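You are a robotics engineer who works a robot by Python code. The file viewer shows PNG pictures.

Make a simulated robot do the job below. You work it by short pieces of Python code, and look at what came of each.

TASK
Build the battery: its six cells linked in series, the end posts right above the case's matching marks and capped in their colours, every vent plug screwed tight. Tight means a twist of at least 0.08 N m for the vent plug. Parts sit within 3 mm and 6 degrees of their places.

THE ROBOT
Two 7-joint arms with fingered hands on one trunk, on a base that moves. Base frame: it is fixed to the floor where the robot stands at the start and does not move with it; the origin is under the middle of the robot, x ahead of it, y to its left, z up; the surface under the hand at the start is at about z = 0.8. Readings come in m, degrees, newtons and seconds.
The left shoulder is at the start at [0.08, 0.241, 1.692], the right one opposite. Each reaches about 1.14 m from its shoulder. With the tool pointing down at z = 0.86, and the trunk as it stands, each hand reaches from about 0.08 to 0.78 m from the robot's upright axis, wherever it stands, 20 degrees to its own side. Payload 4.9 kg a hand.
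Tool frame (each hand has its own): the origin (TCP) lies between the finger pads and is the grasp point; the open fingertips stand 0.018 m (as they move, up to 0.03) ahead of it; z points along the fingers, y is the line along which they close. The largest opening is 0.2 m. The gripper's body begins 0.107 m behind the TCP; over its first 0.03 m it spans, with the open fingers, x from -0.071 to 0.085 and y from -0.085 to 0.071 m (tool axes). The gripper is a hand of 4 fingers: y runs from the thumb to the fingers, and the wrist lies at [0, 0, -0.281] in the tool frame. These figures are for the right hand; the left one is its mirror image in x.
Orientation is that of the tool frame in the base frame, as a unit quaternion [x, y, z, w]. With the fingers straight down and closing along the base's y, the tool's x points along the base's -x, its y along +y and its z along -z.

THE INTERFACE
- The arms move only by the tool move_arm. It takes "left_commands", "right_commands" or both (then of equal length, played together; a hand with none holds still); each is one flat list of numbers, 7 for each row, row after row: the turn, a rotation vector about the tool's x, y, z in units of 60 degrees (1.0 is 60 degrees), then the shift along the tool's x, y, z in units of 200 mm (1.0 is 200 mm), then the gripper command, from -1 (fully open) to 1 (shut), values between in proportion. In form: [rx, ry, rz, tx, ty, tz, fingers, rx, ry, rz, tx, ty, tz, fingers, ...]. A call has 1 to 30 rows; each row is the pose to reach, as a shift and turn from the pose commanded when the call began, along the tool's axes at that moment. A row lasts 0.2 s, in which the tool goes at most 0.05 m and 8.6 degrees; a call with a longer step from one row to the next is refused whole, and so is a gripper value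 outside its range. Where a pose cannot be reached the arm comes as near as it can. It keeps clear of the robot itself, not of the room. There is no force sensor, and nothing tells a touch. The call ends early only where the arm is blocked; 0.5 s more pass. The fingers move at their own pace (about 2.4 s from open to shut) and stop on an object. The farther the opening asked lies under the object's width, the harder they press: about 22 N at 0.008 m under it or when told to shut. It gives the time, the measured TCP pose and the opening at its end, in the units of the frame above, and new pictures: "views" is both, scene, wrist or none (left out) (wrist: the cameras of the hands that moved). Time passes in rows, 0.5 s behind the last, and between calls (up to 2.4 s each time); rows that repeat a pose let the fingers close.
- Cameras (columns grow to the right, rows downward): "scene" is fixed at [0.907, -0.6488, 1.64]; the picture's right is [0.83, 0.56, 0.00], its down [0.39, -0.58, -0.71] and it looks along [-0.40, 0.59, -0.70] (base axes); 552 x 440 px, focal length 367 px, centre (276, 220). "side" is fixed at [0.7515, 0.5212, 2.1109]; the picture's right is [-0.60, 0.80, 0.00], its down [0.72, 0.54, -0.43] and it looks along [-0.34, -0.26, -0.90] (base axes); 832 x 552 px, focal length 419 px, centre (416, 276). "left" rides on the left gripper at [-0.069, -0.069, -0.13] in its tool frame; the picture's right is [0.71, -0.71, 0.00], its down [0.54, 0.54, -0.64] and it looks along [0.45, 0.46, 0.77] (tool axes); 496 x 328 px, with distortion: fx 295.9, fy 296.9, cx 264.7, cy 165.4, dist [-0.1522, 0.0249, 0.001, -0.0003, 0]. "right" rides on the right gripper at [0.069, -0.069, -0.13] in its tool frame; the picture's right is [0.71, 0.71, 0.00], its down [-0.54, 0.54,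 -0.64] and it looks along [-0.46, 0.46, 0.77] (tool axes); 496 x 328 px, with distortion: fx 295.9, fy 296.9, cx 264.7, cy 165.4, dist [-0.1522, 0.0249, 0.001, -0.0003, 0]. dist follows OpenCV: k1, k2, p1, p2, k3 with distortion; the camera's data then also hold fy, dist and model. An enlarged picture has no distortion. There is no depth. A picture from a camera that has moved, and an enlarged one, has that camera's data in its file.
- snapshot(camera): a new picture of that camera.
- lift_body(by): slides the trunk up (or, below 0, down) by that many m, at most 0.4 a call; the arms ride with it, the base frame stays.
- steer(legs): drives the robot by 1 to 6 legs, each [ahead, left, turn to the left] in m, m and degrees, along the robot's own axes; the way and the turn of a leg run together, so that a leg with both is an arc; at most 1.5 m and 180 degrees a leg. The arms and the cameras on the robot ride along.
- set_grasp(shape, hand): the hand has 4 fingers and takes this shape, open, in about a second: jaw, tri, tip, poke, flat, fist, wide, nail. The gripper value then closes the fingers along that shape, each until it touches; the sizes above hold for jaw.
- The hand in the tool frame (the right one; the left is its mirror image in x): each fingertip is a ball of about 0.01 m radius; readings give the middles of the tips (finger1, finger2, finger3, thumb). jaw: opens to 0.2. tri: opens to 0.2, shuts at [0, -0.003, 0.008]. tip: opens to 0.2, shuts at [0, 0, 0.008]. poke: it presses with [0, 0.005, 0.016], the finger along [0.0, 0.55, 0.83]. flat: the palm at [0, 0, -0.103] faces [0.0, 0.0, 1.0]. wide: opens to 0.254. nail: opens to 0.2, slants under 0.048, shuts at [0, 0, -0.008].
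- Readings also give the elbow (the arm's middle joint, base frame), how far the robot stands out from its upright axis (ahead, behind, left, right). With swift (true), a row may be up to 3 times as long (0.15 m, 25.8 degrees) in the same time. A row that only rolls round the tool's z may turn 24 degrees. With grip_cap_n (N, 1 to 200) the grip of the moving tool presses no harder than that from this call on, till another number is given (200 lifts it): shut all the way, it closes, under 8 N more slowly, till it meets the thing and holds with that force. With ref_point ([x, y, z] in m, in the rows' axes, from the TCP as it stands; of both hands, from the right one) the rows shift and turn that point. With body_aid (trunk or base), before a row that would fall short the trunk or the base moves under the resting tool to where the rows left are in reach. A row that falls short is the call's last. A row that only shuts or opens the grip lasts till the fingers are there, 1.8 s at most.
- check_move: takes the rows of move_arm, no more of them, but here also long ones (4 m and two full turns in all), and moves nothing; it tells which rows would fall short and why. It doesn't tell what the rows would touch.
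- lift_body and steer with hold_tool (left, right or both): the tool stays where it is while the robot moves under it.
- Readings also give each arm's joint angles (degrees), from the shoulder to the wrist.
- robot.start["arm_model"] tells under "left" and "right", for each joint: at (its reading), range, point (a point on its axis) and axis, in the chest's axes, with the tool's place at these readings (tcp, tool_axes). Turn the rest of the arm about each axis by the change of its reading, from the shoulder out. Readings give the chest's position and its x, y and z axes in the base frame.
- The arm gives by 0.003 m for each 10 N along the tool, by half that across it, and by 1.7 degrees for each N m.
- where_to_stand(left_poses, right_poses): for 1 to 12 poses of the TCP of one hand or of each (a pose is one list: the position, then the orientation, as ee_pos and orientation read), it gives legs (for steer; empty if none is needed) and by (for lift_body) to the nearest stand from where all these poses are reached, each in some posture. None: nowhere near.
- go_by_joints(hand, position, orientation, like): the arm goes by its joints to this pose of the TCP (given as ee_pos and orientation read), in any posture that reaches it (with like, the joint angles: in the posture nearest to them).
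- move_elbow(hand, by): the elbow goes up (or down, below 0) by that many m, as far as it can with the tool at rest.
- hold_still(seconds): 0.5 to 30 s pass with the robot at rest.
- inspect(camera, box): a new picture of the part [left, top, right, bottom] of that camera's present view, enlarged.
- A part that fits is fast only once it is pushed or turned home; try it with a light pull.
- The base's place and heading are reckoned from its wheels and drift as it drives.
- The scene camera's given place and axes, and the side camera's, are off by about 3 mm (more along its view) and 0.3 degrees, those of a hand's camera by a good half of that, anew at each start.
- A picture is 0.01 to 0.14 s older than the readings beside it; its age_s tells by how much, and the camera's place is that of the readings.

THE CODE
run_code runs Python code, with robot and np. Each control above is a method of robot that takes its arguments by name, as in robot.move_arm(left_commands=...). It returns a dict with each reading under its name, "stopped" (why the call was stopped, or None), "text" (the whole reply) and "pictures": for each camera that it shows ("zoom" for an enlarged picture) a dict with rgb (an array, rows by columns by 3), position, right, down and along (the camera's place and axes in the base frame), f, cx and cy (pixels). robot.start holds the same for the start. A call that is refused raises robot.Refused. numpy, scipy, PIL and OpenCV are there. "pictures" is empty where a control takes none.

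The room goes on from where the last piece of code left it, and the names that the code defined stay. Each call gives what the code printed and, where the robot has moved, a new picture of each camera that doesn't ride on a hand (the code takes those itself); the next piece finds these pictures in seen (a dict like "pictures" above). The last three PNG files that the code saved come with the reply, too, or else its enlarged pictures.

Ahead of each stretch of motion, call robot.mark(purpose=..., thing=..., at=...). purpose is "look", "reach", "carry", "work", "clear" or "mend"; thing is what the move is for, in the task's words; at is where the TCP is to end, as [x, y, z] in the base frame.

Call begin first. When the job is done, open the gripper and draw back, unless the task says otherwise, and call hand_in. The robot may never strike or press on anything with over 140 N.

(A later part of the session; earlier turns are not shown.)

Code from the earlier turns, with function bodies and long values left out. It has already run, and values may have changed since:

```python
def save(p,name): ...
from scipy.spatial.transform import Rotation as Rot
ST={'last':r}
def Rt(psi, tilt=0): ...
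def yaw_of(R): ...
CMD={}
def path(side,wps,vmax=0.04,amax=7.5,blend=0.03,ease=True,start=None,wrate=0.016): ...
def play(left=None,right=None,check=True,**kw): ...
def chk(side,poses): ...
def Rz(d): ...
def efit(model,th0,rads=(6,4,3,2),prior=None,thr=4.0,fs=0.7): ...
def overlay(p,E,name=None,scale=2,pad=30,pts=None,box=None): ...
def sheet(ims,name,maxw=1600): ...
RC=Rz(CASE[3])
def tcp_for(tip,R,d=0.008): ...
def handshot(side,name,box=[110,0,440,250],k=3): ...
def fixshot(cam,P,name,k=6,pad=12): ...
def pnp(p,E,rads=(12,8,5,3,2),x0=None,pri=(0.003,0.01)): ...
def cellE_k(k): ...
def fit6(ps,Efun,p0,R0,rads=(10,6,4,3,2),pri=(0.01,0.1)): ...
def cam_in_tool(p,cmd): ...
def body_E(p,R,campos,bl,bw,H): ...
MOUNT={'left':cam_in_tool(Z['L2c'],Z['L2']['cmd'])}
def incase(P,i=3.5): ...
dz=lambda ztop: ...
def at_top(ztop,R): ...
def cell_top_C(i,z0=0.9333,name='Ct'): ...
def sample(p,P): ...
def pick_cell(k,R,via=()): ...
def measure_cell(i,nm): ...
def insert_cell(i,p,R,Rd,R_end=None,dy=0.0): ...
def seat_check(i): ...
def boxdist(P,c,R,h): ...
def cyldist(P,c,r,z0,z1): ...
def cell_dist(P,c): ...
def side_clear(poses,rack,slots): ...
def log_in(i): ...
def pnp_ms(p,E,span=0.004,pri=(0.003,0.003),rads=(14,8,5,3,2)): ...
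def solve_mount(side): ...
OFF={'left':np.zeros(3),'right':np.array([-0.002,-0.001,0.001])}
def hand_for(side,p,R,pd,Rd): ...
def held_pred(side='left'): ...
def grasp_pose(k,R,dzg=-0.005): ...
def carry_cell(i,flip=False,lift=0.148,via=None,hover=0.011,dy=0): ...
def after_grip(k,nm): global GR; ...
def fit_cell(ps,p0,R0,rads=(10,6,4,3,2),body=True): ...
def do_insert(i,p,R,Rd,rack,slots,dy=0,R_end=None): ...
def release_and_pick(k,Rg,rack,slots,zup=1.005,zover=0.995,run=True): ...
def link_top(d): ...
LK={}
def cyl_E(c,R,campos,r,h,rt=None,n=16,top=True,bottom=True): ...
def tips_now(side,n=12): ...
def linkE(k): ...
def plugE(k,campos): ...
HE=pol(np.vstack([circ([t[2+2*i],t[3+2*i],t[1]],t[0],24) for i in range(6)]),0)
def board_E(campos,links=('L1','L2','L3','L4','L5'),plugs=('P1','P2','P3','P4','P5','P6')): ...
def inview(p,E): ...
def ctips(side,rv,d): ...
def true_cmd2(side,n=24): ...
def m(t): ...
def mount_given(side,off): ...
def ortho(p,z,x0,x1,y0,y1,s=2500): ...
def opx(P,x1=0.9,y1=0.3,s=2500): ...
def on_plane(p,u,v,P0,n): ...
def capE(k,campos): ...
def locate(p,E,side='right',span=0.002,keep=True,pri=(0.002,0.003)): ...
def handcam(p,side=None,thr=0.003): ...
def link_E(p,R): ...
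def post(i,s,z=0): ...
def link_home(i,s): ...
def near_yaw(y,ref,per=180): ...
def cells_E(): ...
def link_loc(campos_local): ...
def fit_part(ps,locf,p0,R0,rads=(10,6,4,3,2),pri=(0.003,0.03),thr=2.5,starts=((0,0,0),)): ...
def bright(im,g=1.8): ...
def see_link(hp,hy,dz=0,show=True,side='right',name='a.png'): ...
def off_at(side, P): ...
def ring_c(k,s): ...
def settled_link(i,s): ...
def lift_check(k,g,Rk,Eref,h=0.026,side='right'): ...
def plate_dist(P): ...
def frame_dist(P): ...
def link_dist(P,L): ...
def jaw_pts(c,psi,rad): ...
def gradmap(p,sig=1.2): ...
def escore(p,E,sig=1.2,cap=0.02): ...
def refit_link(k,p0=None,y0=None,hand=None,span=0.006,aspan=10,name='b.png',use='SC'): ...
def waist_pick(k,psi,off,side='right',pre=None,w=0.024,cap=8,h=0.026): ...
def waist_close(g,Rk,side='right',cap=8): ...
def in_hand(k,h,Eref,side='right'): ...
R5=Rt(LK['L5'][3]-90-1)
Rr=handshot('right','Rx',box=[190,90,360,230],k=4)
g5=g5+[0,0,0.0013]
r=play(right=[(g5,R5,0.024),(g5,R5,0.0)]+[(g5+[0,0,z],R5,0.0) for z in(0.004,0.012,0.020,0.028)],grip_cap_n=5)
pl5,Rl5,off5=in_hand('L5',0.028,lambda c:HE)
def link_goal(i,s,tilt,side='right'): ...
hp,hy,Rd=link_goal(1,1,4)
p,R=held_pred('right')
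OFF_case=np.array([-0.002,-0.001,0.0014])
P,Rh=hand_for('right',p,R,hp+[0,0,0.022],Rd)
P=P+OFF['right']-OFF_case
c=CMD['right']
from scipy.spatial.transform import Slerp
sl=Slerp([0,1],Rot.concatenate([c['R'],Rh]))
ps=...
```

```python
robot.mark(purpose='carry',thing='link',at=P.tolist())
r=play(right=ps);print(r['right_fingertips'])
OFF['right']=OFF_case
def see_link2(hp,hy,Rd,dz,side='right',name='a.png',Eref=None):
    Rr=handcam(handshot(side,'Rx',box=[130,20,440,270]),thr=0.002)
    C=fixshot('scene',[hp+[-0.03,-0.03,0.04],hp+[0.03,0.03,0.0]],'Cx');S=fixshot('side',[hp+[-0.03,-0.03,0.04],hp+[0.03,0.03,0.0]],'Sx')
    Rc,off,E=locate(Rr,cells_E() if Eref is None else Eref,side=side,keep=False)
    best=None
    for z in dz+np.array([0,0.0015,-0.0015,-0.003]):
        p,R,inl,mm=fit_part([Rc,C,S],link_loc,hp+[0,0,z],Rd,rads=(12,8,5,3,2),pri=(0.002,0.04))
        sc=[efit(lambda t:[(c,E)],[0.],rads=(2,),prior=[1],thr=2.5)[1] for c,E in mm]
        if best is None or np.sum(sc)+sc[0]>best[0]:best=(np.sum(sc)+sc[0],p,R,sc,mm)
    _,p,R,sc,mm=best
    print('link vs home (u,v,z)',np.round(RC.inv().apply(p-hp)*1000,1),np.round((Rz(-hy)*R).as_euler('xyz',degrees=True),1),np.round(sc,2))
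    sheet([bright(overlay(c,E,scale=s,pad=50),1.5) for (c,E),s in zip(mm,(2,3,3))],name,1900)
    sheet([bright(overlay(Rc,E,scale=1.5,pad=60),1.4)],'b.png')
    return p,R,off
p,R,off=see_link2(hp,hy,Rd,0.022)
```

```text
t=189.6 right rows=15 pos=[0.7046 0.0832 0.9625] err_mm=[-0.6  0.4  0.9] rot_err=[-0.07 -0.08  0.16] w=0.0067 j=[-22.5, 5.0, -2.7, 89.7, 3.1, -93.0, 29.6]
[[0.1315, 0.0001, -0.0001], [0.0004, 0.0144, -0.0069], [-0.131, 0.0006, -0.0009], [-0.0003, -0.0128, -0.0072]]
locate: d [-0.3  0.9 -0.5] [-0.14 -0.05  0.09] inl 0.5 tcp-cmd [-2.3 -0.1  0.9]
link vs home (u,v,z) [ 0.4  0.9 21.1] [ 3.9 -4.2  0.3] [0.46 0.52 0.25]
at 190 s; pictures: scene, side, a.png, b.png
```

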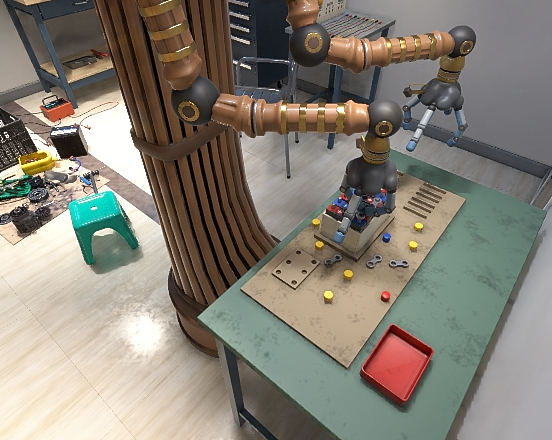

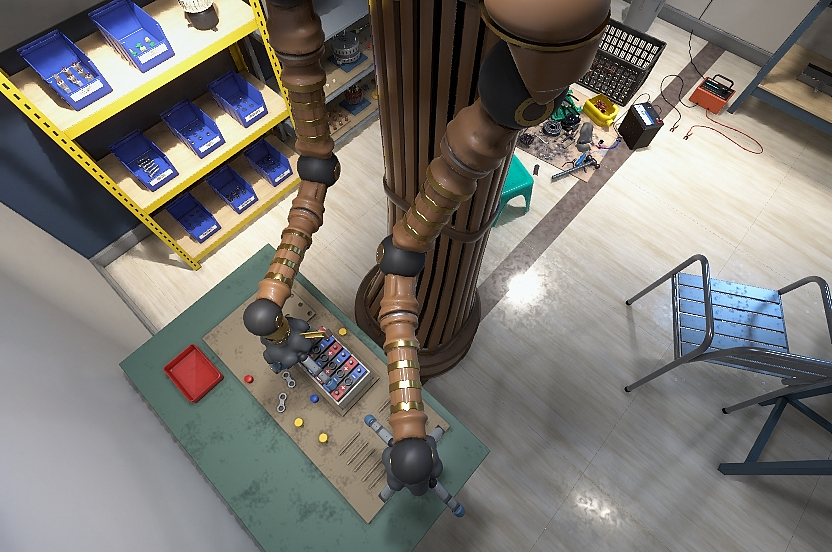

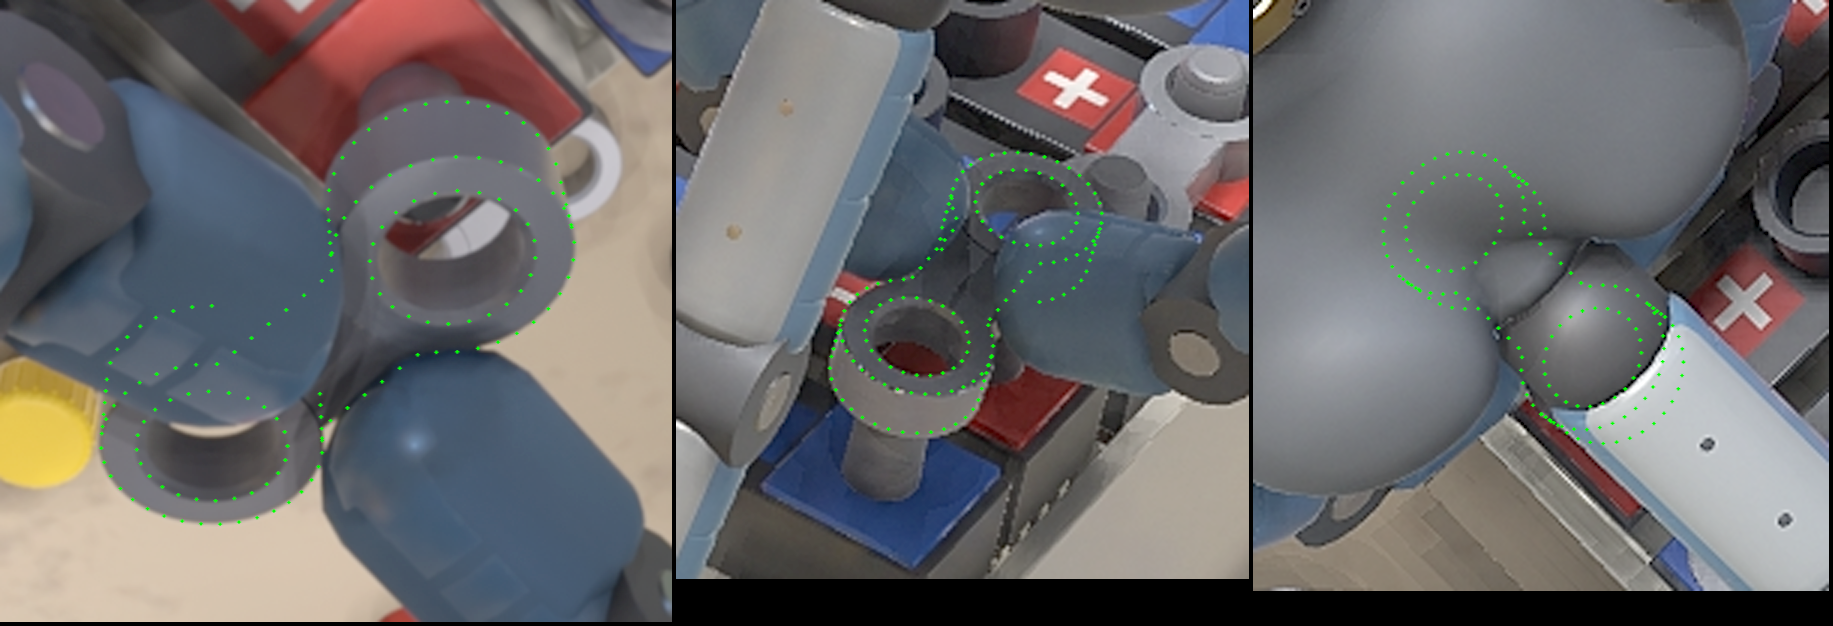

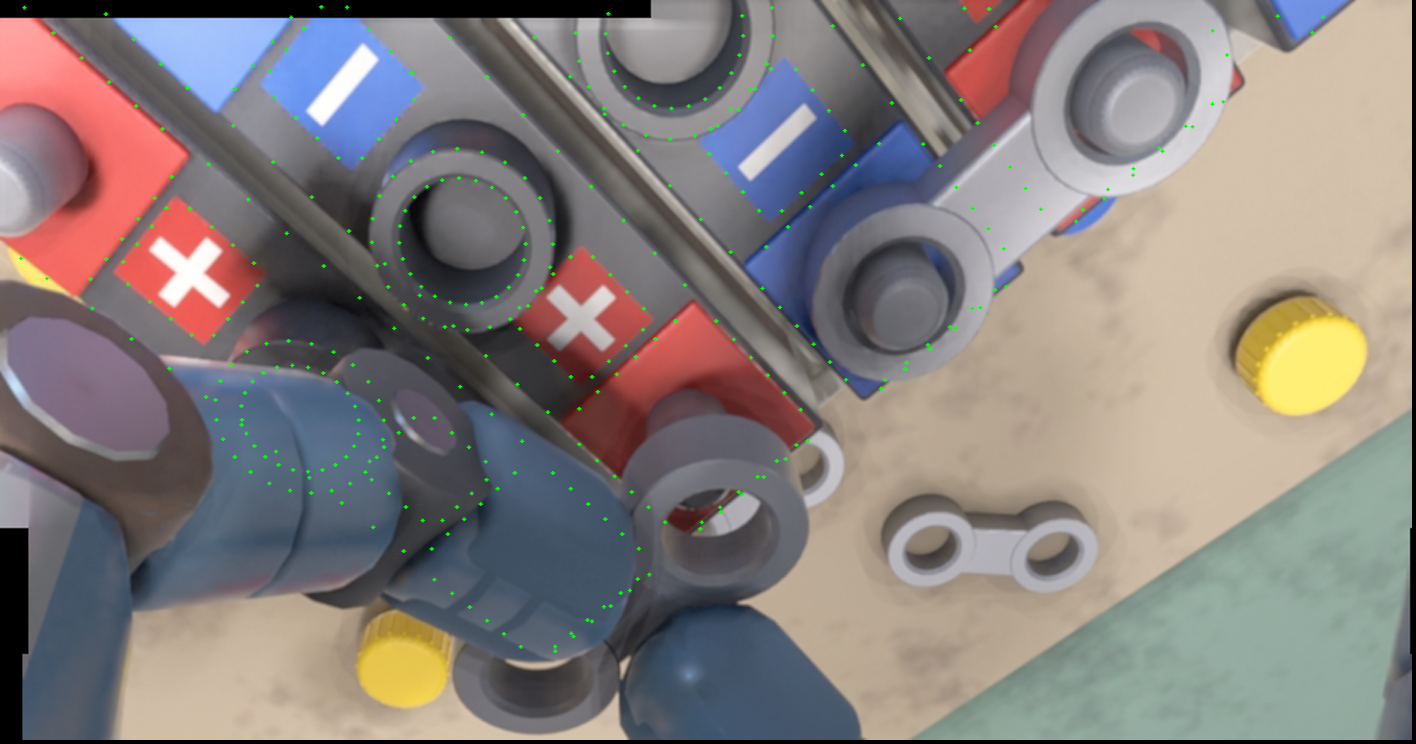

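```python
def lower_link(p,R,hp,dz=0.006,side='right'):
    c=CMD[side];mid=p-R.apply([0,0,0.0055]);d=hp-mid;d[2]=0
    drop=p[2]-hp[2]-dz;Pn=c['p']+d
    robot.mark(purpose='carry',thing='link',at=(Pn-[0,0,drop]).tolist())
    zs=np.r_[0.001,np.linspace(0.004,drop,5)]
    r=play(**{side:[(Pn-[0,0,z],c['R'],0.0) for z in zs]});print(r[side+'_fingertips'])
    return r
lower_link(p,R,hp)
p,R,off=see_link2(hp,hy,R,0.006)
```

```text
t=191.3 right rows=6 pos=[0.7056 0.0826 0.9454] err_mm=[ 0.6  1.1 -1. ] rot_err=[-0.07 -0.08  0.16] w=0.0067 j=[-22.3, 5.0, -2.6, 87.6, 3.1, -91.0, 29.3]
[[0.1315, 0.0001, -0.0001], [0.0004, 0.0144, -0.0069], [-0.131, 0.0006, -0.0009], [-0.0003, -0.0128, -0.0072]]
locate: d [-0.2  0.5  0.1] [-0.15 -0.05  0.04] inl 0.49 tcp-cmd [-2.2 -0.5  1.5]
link vs home (u,v,z) [ 0.7 -1.   6.6] [ 5.7 -4.4  0.4] [0.45 0.62 0.28]
at 191 s; pictures: scene, side, a.png, b.png
```

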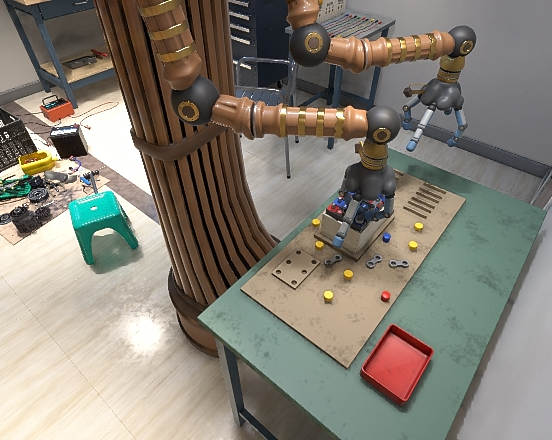

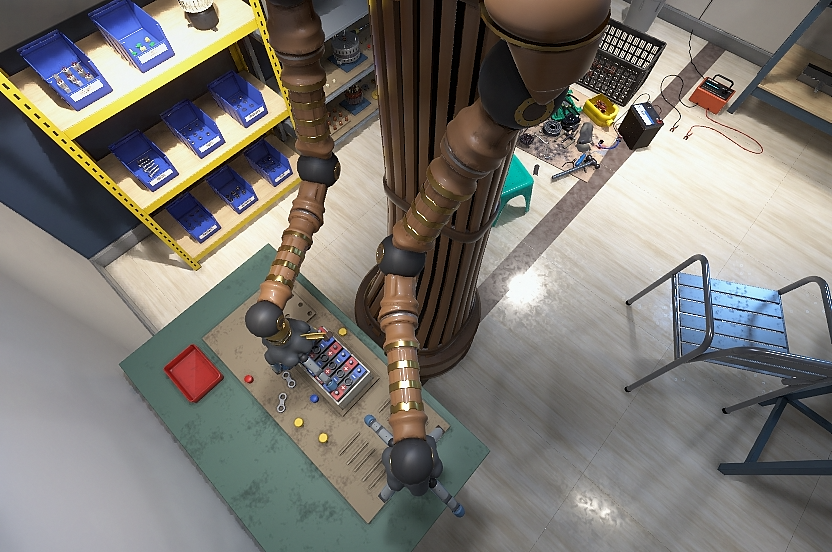

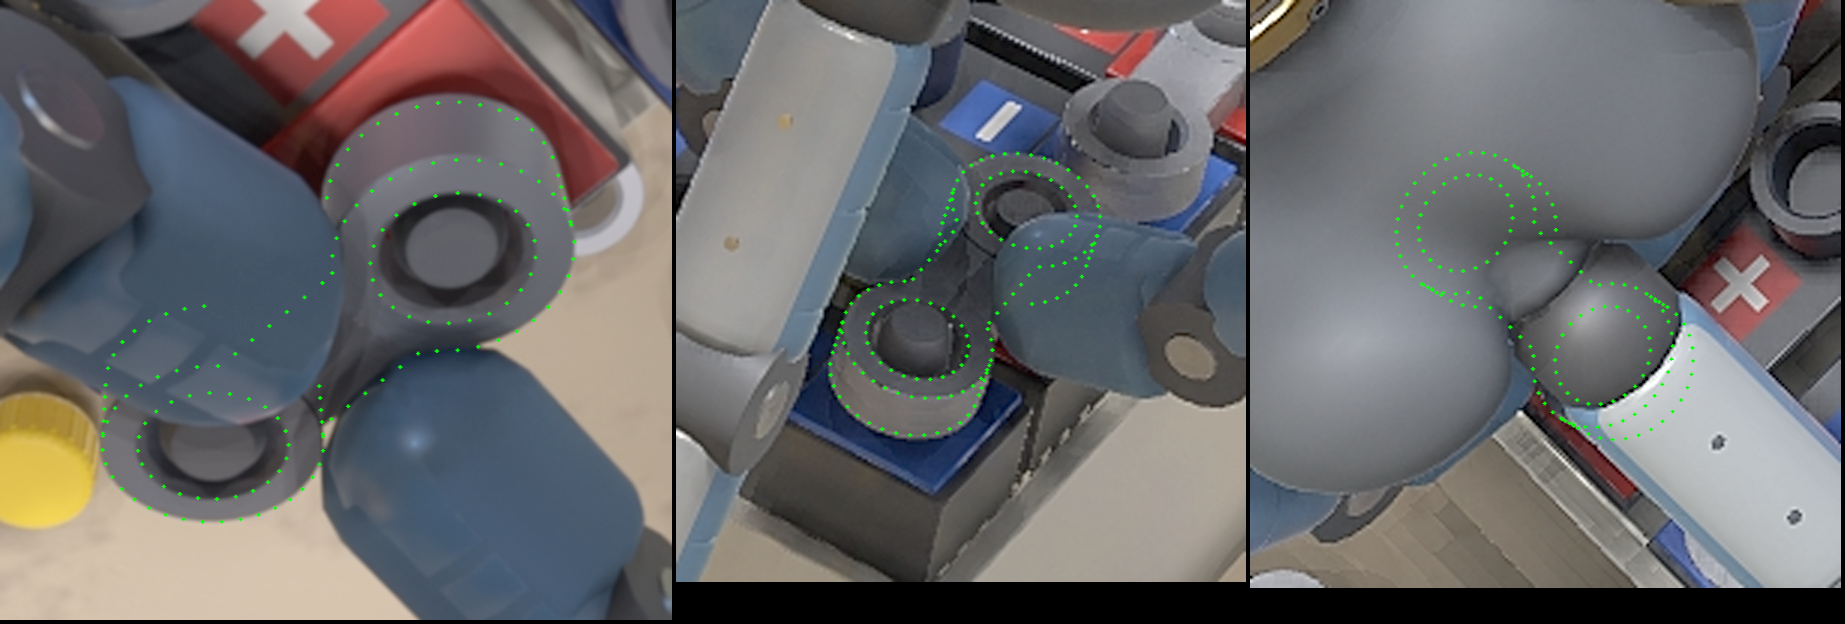

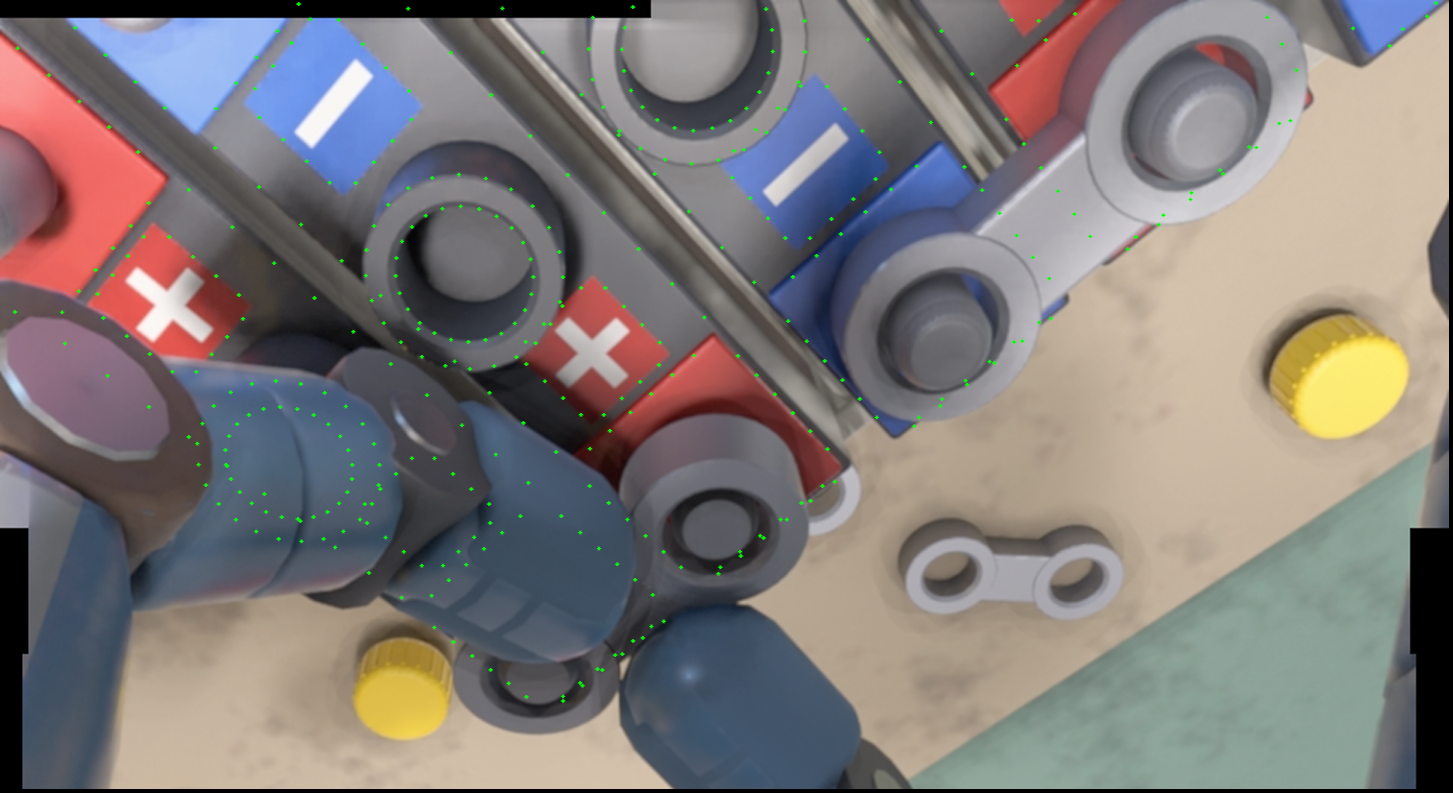

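```python
LK['L2']=refit_link('L2',span=0.003,aspan=5)
L=LK['L2'];R2=Rt(L[3]-90);g2=np.array([L[0],L[1],0.8186])-OFF_case
c=CMD['right']
ps=path('right',[(c['p']+[0,0,0.03],c['R'],0.024),(np.array([0.80,0.085,0.975]),Rt(-35),0.024),(g2+[0,0,0.09],R2,0.024),(g2+[0,0,0.03],R2,0.024),(g2,R2,0.024)],blend=0.02)
print(len(ps),side_clear(ps,[],range(1,7)));print(chk('right',ps))
```

```text
L2 at [ 0.8348  0.086  35.6805] moved [-0.1 -0.1] -0.0 inl 0.93
12 [-7 10 24 54 67 62 49 32 23 21 21 21]
every row is in reach
right fingertips at the last pose, as now bent (base frame): [[0.943, 0.164, 0.818], [0.845, 0.076, 0.824], [0.73, 0.011, 0.818], [0.829, 0.098, 0.825]]
at 191 s; pictures: scene, side, b.png
```

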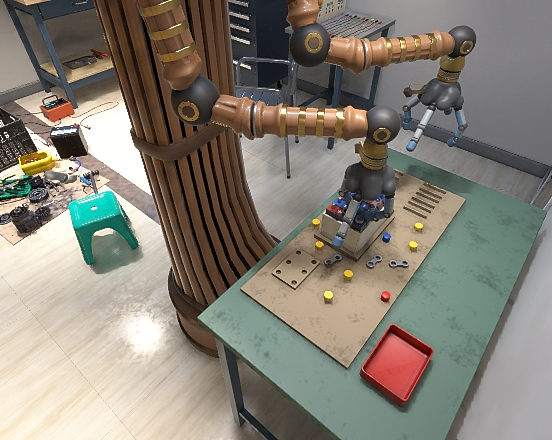

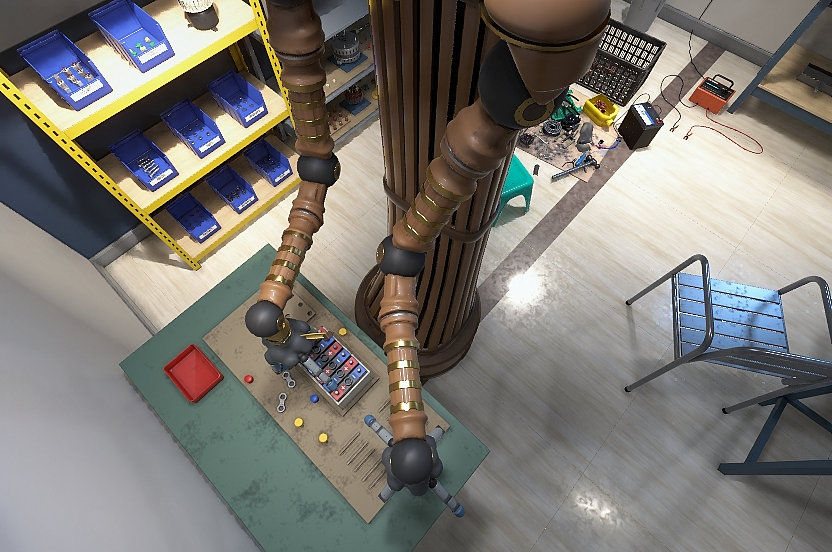

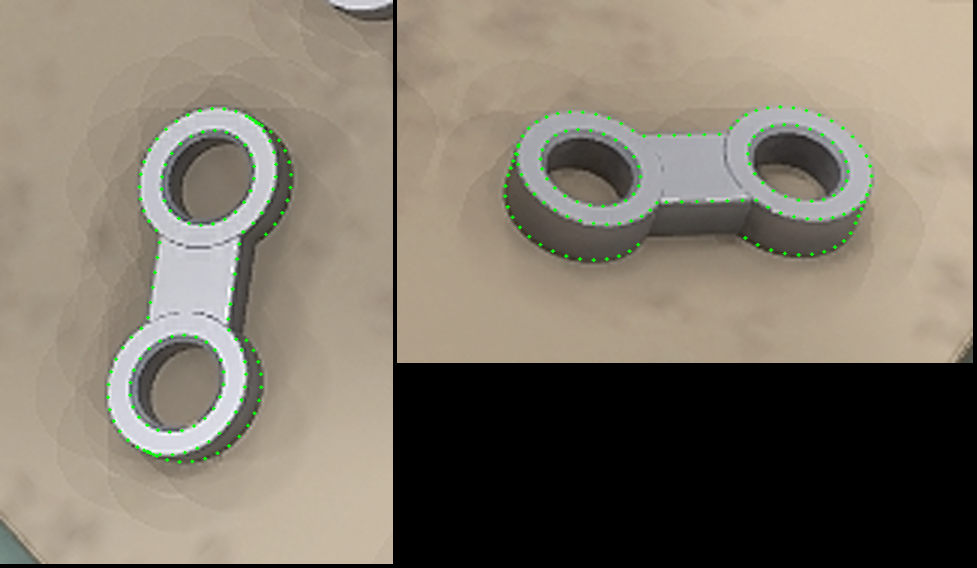

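```python
c=CMD['right']
robot.mark(purpose='clear',thing='link',at=(c['p']+[0,0,0.03]).tolist())
r=play(right=[(c['p'],c['R'],0.024)]);print(r['right_fingertips'])
robot.mark(purpose='reach',thing='link',at=g2.tolist())
c=CMD['right']
ps=[(c['p']+[0,0,0.004],c['R'],0.024)]
ps+=path('right',[(c['p']+[0,0,0.035],c['R'],0.024),(np.array([0.80,0.085,0.975]),Rt(-35),0.024),(g2+[0,0,0.09],R2,0.024),(g2+[0,0,0.022],R2,0.024)],blend=0.02,start=dict(p=ps[0][0],R=c['R'],w=0.024))
r=play(right=ps);print(r['right_fingertips'])
Rr=handcam(handshot('right','Rx',box=[110,0,440,280]))
Rc,off,E=locate(Rr,np.r_[linkE('L2'),plugE('P3',Rr['position']),capE('blue',Rr['position'])],keep=False)
sheet([bright(overlay(Rc,E,scale=1.5,pad=60),1.2)],'a.png')
settled_link(1,1)
```

```text
t=192.8 right rows=1 pos=[0.7057 0.0826 0.9457] err_mm=[ 0.7  1.1 -0.7] rot_err=[-0.07 -0.08  0.16] w=0.0228 j=[-22.3, 5.0, -2.6, 87.7, 3.1, -91.0, 29.3]
[[0.1429, 0.0003, -0.0111], [0.0, 0.022, -0.0068], [-0.1463, 0.0004, -0.013], [-0.0007, -0.0229, -0.0069]]
t=196.6 right rows=12 pos=[0.8353 0.0868 0.8401] err_mm=[-1.5 -0.2  0.9] rot_err=[-0.04  0.11 -0.04] w=0.0228 j=[-23.0, 30.8, 3.8, 35.2, -2.2, -65.8, 74.8]
[[0.143, 0.0001, -0.0096], [0.0, 0.022, -0.0068], [-0.1463, 0.0004, -0.013], [-0.0007, -0.0229, -0.0069]]
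locate: d [-1.   0.9  1.2] [-0.17  0.04  0.09] inl 0.5 tcp-cmd [-3.  -0.1  2.6]
link 1 vs home [0.2 0.  1.1] [-0.3 -0.3  0.7] 0.88
at 197 s; pictures: scene, side, a.png, b.png
```

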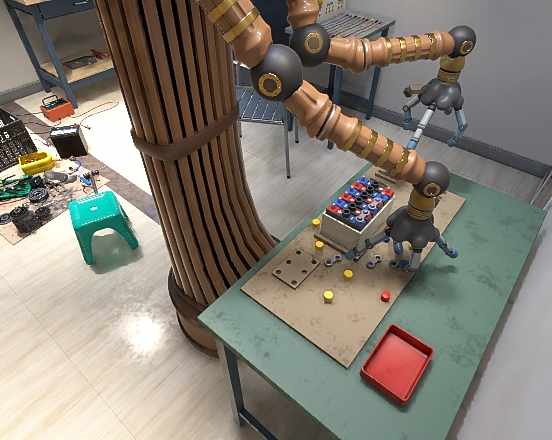

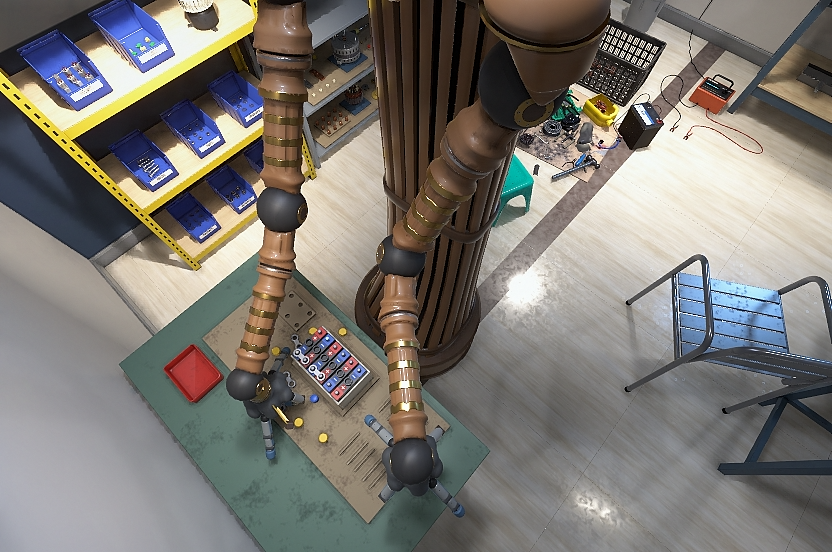

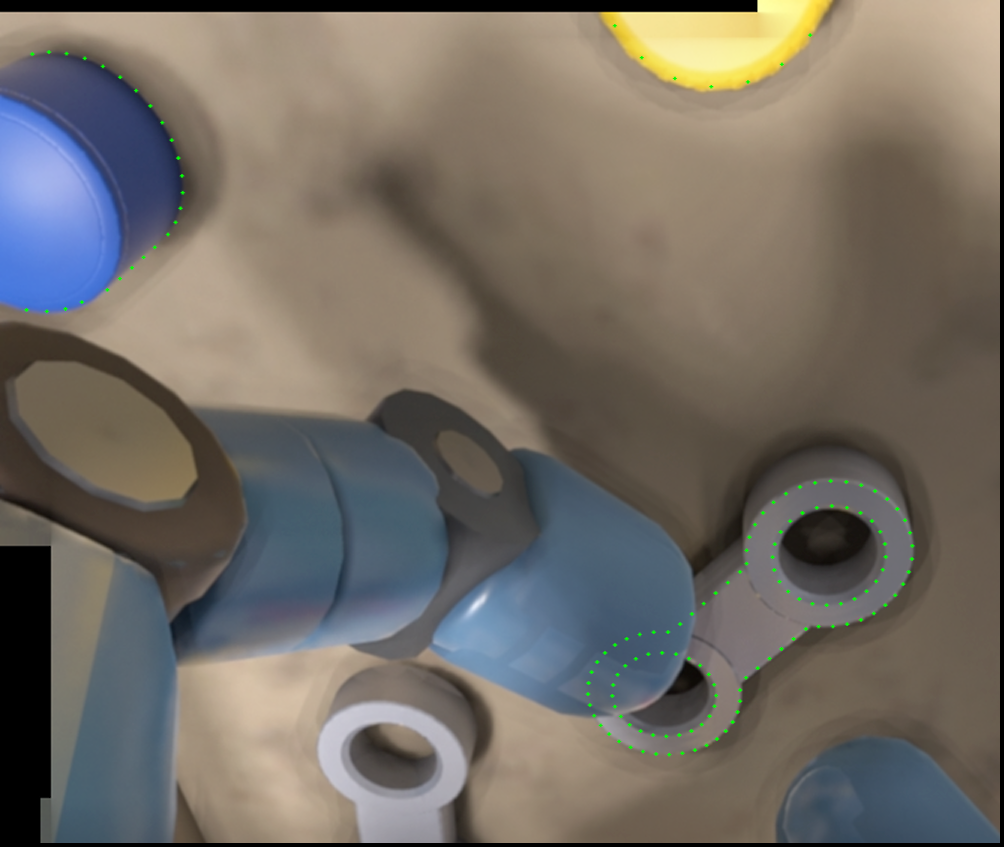

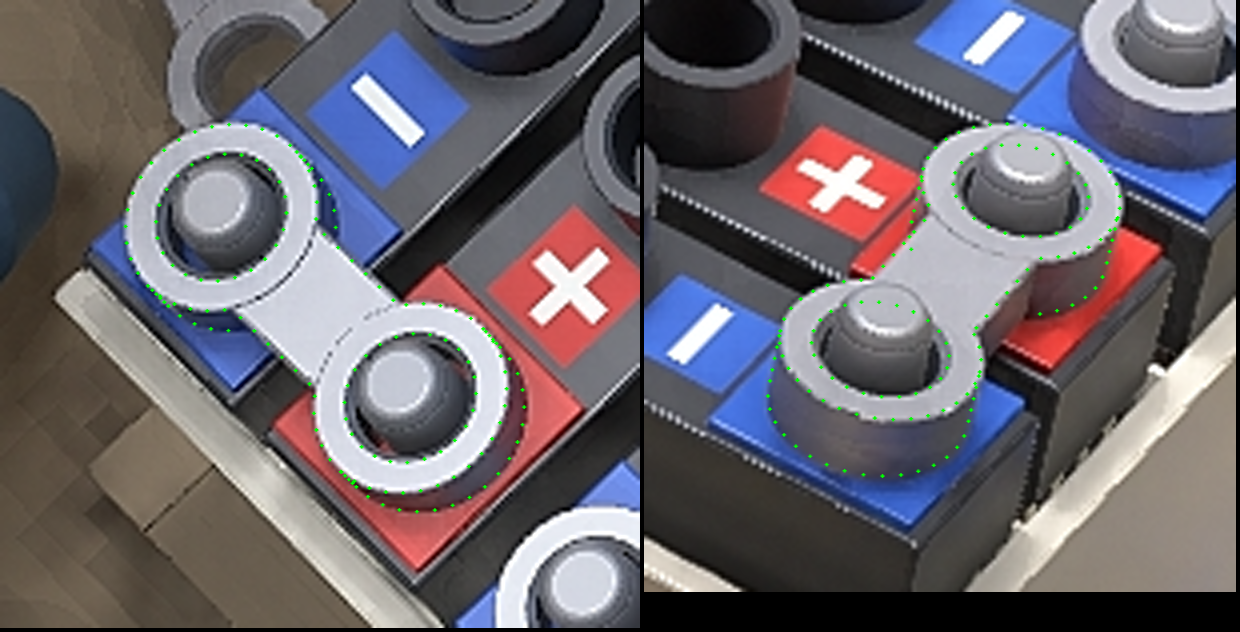

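```python
off2=np.array([-0.003,-0.0001,0.0023])
g2=np.array([L[0],L[1],0.8183])-off2
robot.mark(purpose='reach',thing='link',at=g2.tolist())
r=play(right=[(g2+[0,0,z],R2,0.024) for z in(0.017,0.010,0.004,0.001,0.0)]);print(r['right_fingertips'])
Rr=handcam(handshot('right','Rx',box=[110,0,440,280]))
Rc,off,E=locate(Rr,np.r_[linkE('L2'),linkE('L1'),plugE('P3',Rr['position']),capE('blue',Rr['position'])],keep=False)
print('tcp scene',CMD['right']['p']+off)
sheet([bright(overlay(Rc,E,scale=1.3,pad=60),1.2)],'a.png')
```

```text
t=198.4 right rows=5 pos=[0.8393 0.0862 0.8145] err_mm=[ 1.5  0.1 -1.5] rot_err=[-0.18  0.18 -0.04] w=0.0228 j=[-21.8, 39.2, 3.0, 15.4, -2.5, -54.5, 75.2]
[[0.143, 0.0001, -0.0096], [0.0, 0.022, -0.0068], [-0.1463, 0.0004, -0.013], [-0.0007, -0.0229, -0.0069]]
locate: d [ 0.6  1.6 -1.4] [-0.3   0.1   0.17] inl 0.66 tcp-cmd [-1.4  0.6  0. ]
tcp scene [0.8364 0.0867 0.816 ]
at 198 s; pictures: scene, side, a.png
```

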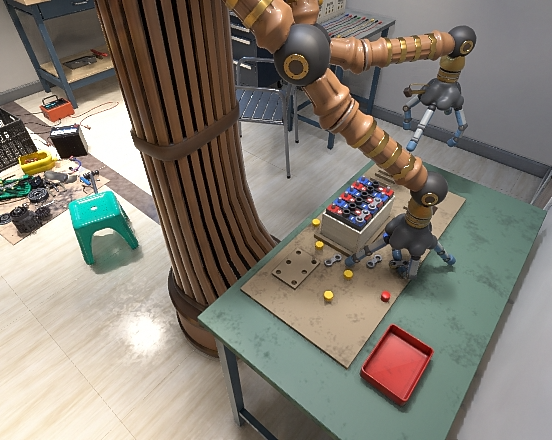

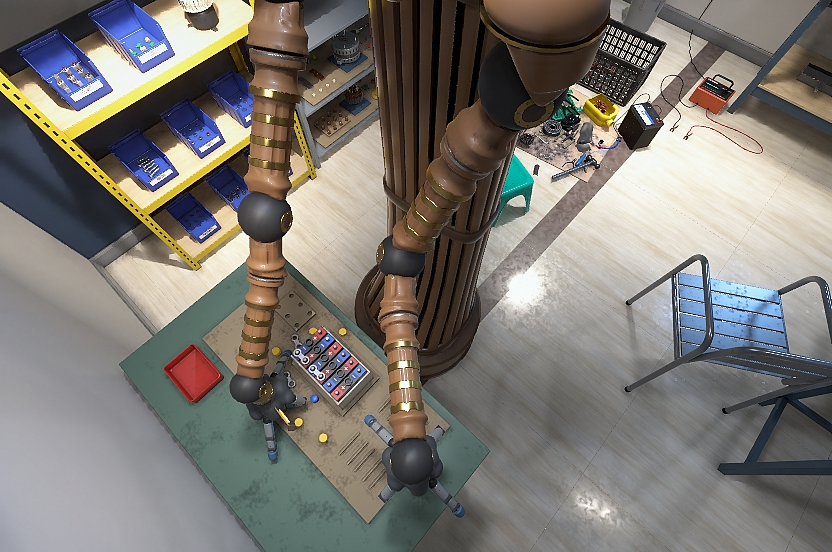

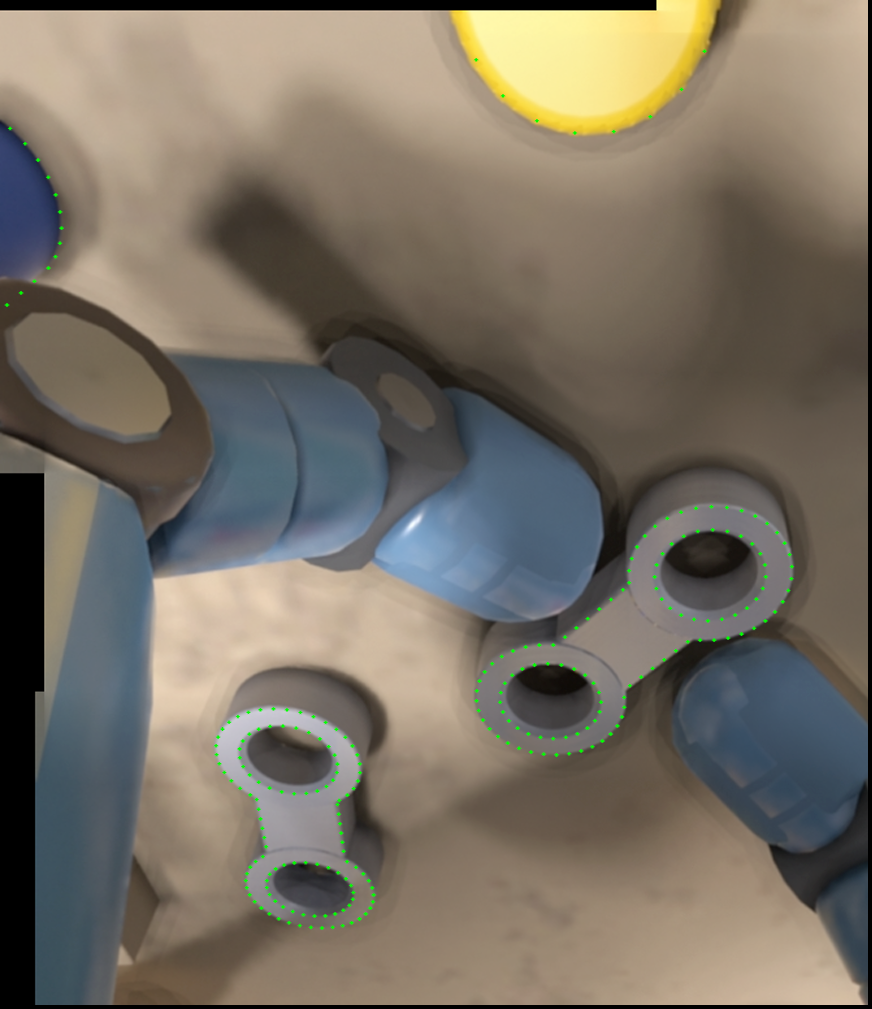

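```python
Rr=handshot('right','Rx',box=[190,90,360,230],k=4);save(Rr,'a.png')
print({k:Rr[k] for k in('f','cx','cy')},Rr['rgb'].shape)
print(MOUNT)
print(np.round(tips_now('right')*1000,1))
print(ST['last']['right_ee_pos'],CMD['right']['p'],ST['last']['chest position'])
```

```text
{'f': 1149.85, 'cx': np.float64(298.605232052842), 'cy': np.float64(300.28442364876685)} (559, 681, 3)
{'left': (array([-0.0661, -0.0667, -0.1296]), Rotation.from_matrix(array([[ 0.7067,  0.5433,  0.4531],
                            [-0.7075,  0.541 ,  0.4548],
                            [ 0.0019, -0.642 ,  0.7667]]))), 'right': (array([ 0.0682, -0.068 , -0.13  ]), Rotation.from_matrix(array([[ 0.705 , -0.5434, -0.4558],
                            [ 0.7092,  0.5379,  0.4557],
                            [-0.0025, -0.6445,  0.7646]])))}
[[ 143.    -0.2  -10. ]
 [   0.4   21.8   -7. ]
 [-146.1   -0.2  -13. ]
 [   0.   -22.2   -7. ]]
[0.8393, 0.0862, 0.8145] [0.8378 0.0861 0.816 ] [0.1779, 0.1024, 1.6923]
at 198 s; pictures: scene, side, a.png
```

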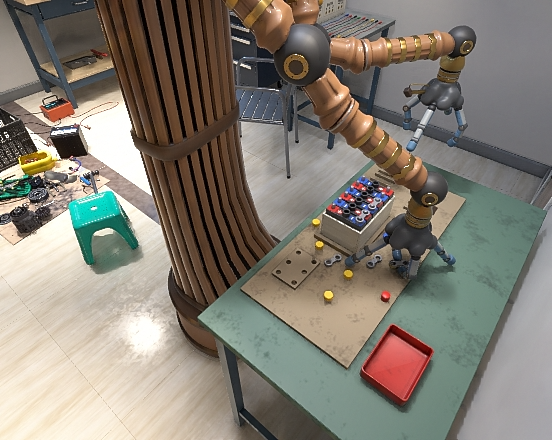

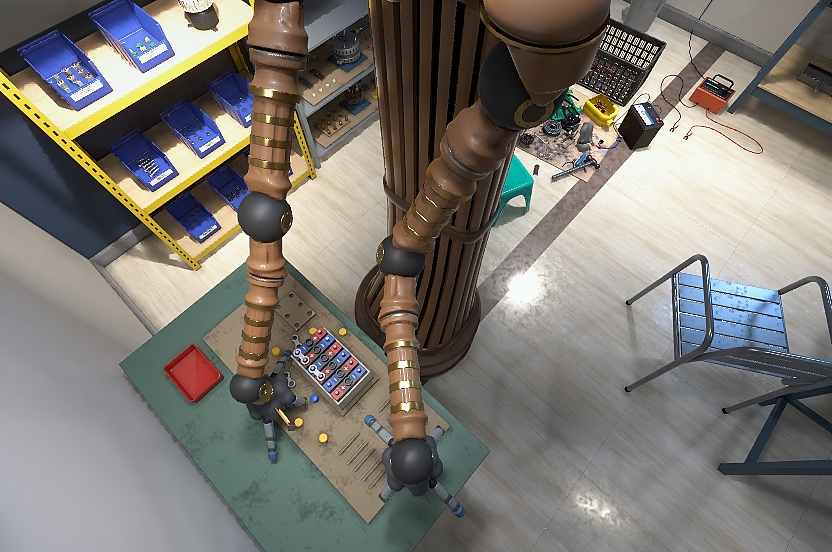

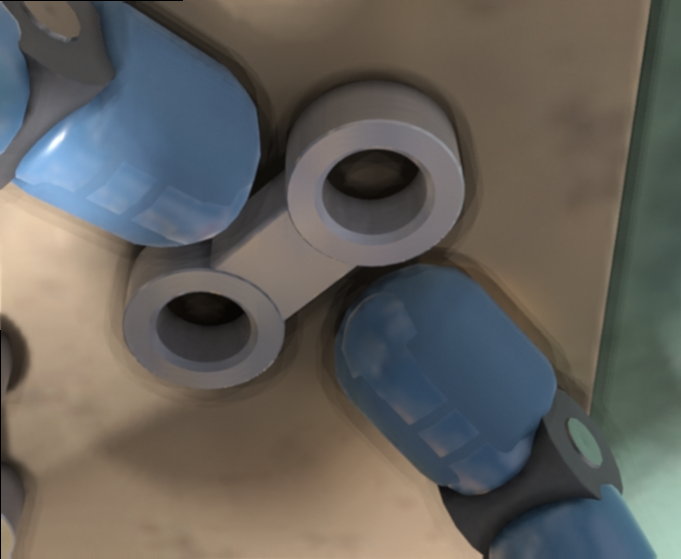

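```python
R2=Rt(L[3]-90,-3);g2=CMD['right']['p']+[-0.0014,-0.0007,0.0012]
robot.mark(purpose='carry',thing='link',at=(g2+[0,0,0.03]).tolist())
r=play(right=[(g2,R2,0.024),(g2,R2,0.0)]+[(g2+[0,0,z],R2,0.0) for z in(0.004,0.012,0.020,0.030)],grip_cap_n=5);print(r['right_fingertips'])
pl2,Rl2,off2=in_hand('L2',0.031,lambda c:np.r_[linkE('L1'),plugE('P3',c),capE('blue',c)])
print(np.round(tips_now('right')*1000,1))
```

```text
t=200.1 right rows=6 pos=[0.8369 0.0867 0.847 ] err_mm=[ 0.5  1.3 -0.2] rot_err=[-0.04  0.12 -0.15] w=0.0 j=[-21.9, 33.9, 0.5, 30.9, -1.3, -67.6, 76.2]
[[0.1411, 0.0003, -0.0084], [0.0, 0.0094, -0.0081], [-0.1449, -0.0004, -0.0136], [-0.0004, -0.0094, -0.0071]]
locate: d [-1.2  0.9 -0.1] [-0.19  0.04  0.  ] inl 0.68 tcp-cmd [-3.2 -0.1  1.3]
in hand [-1.5 -0.7  0.3] [ 2.4 -3.8  5.6] 0.16
[[ 141.1   -0.2   -8.1]
 [   0.1    8.7   -7.9]
 [-144.7   -0.1  -13.1]
 [   0.2   -9.    -7. ]]
at 200 s; pictures: scene, side, a.png
```

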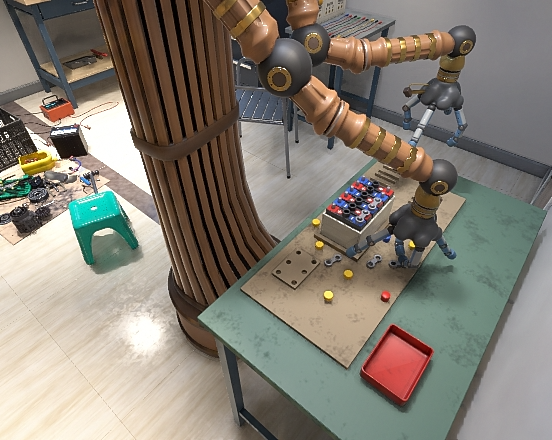

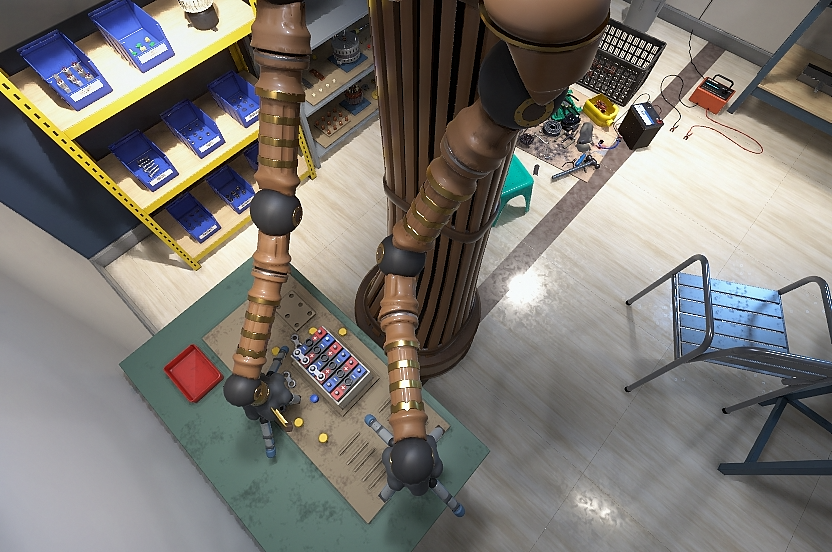

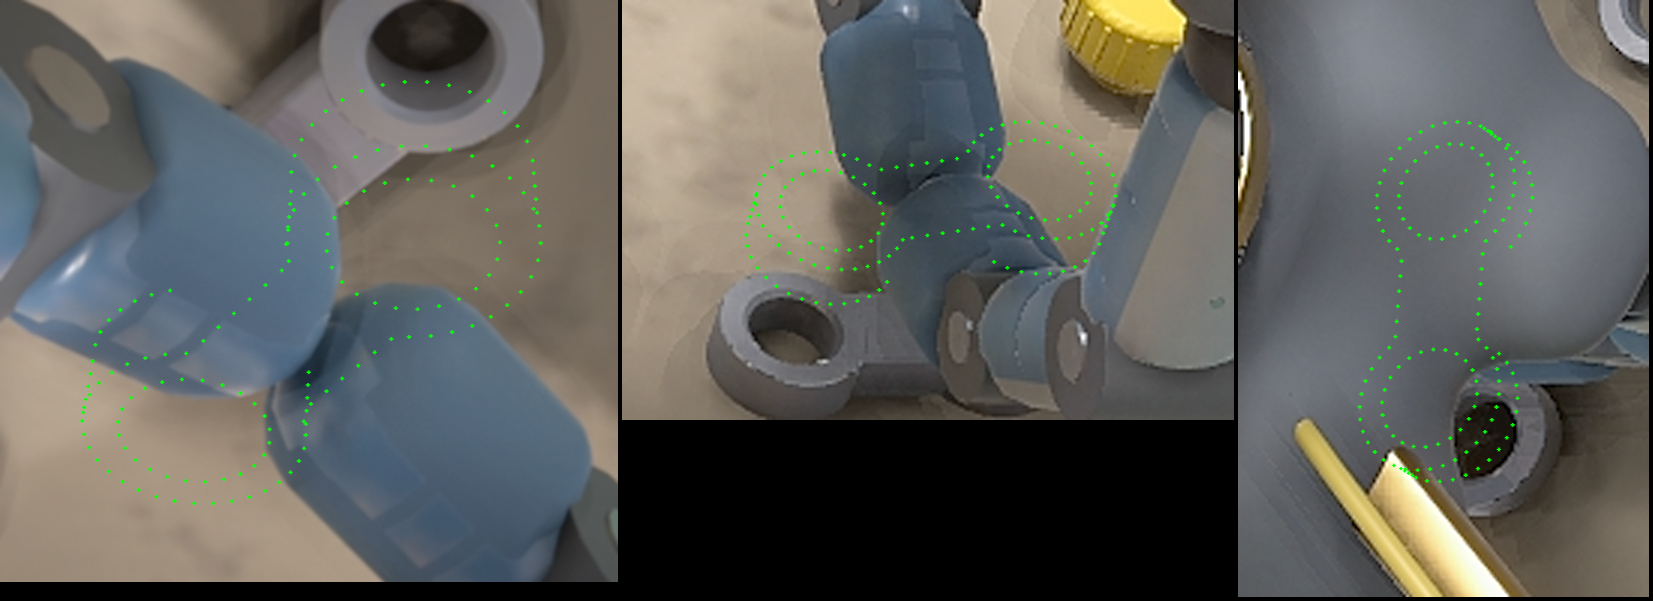

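```python
Rr=handcam(handshot('right','Rx',box=[110,0,440,280]))
Rc,off,E=locate(Rr,np.r_[linkE('L1'),plugE('P3',Rr['position']),capE('blue',Rr['position'])],keep=False)
Ln=refit_link('L2',hand=Rc,span=0.005,aspan=7.5)
```

```text
locate: d [-1.2  1.3 -0.3] [-0.27  0.1   0.1 ] inl 0.66 tcp-cmd [-3.2  0.3  1.1]
L2 at [ 0.8348  0.0858 36.4471] moved [ 0.  -0.3] 0.8 inl 0.42
at 200 s; pictures: b.png
```

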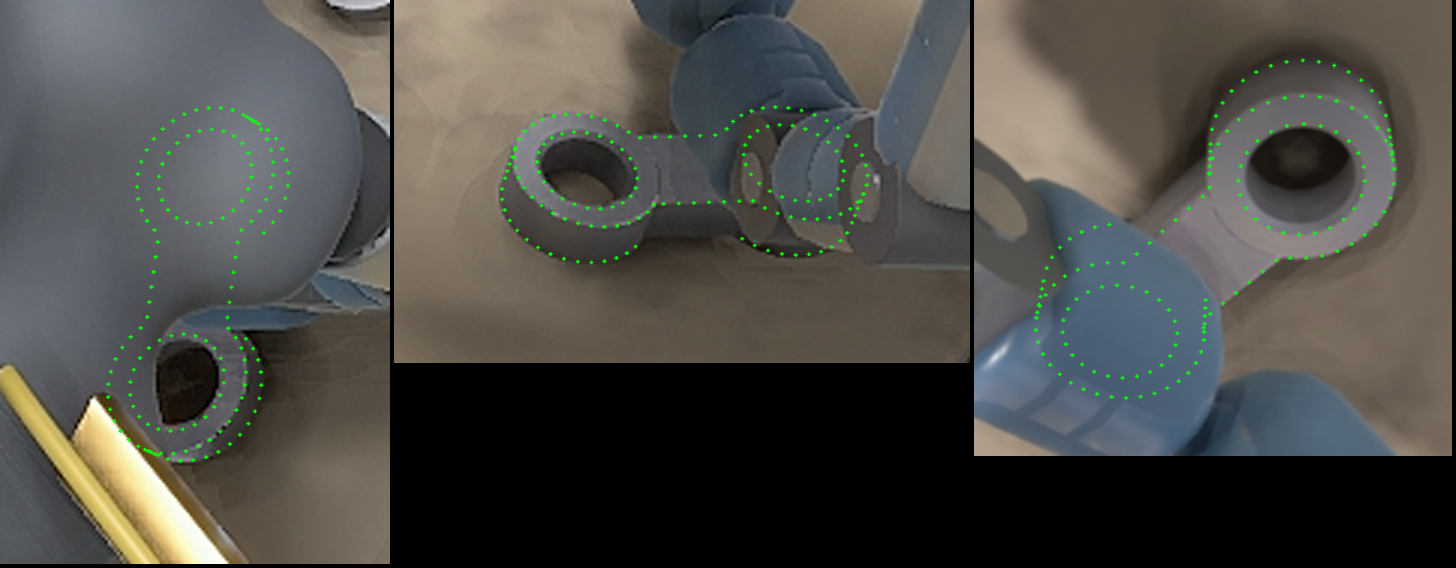

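```python
g2=np.array([0.8348,0.0859,0.8175])-np.array([-0.0022,0.0004,0.0006])
robot.mark(purpose='mend',thing='link',at=g2.tolist())
r=play(right=[(g2+[0,0,z],R2,w) for z,w in((0.028,0.024),(0.024,0.024),(0.019,0.024),(0.013,0.024),(0.007,0.024),(0.002,0.024),(0.0,0.024))]);print(r['right_fingertips'])
Rr=handcam(handshot('right','Rx',box=[110,0,440,280]))
Rc,off,E=locate(Rr,np.r_[linkE('L2'),linkE('L1'),plugE('P3',Rr['position']),capE('blue',Rr['position'])],keep=False)
print('tcp scene',CMD['right']['p']+off)
Rr=handshot('right','Rx',box=[190,90,360,230],k=4);save(Rr,'a.png')
```

```text
t=201.8 right rows=7 pos=[0.8385 0.0879 0.8273] err_mm=[ 1.5  2.4 10.4] rot_err=[-0.18  0.19 -0.04] w=0.0239 j=[-21.6, 43.5, -0.8, 9.2, -0.4, -55.5, 76.6]
[[0.1415, -0.0001, -0.0095], [-0.0006, 0.0226, -0.0077], [-0.1456, -0.0004, -0.0126], [-0.0004, -0.0224, -0.0088]]
locate: d [1.2 2.  0.8] [-0.28  0.32  0.06] inl 0.65 tcp-cmd [-0.8  1.  12.6]
tcp scene [0.8362 0.0865 0.8295]
at 202 s; pictures: scene, side, a.png
```

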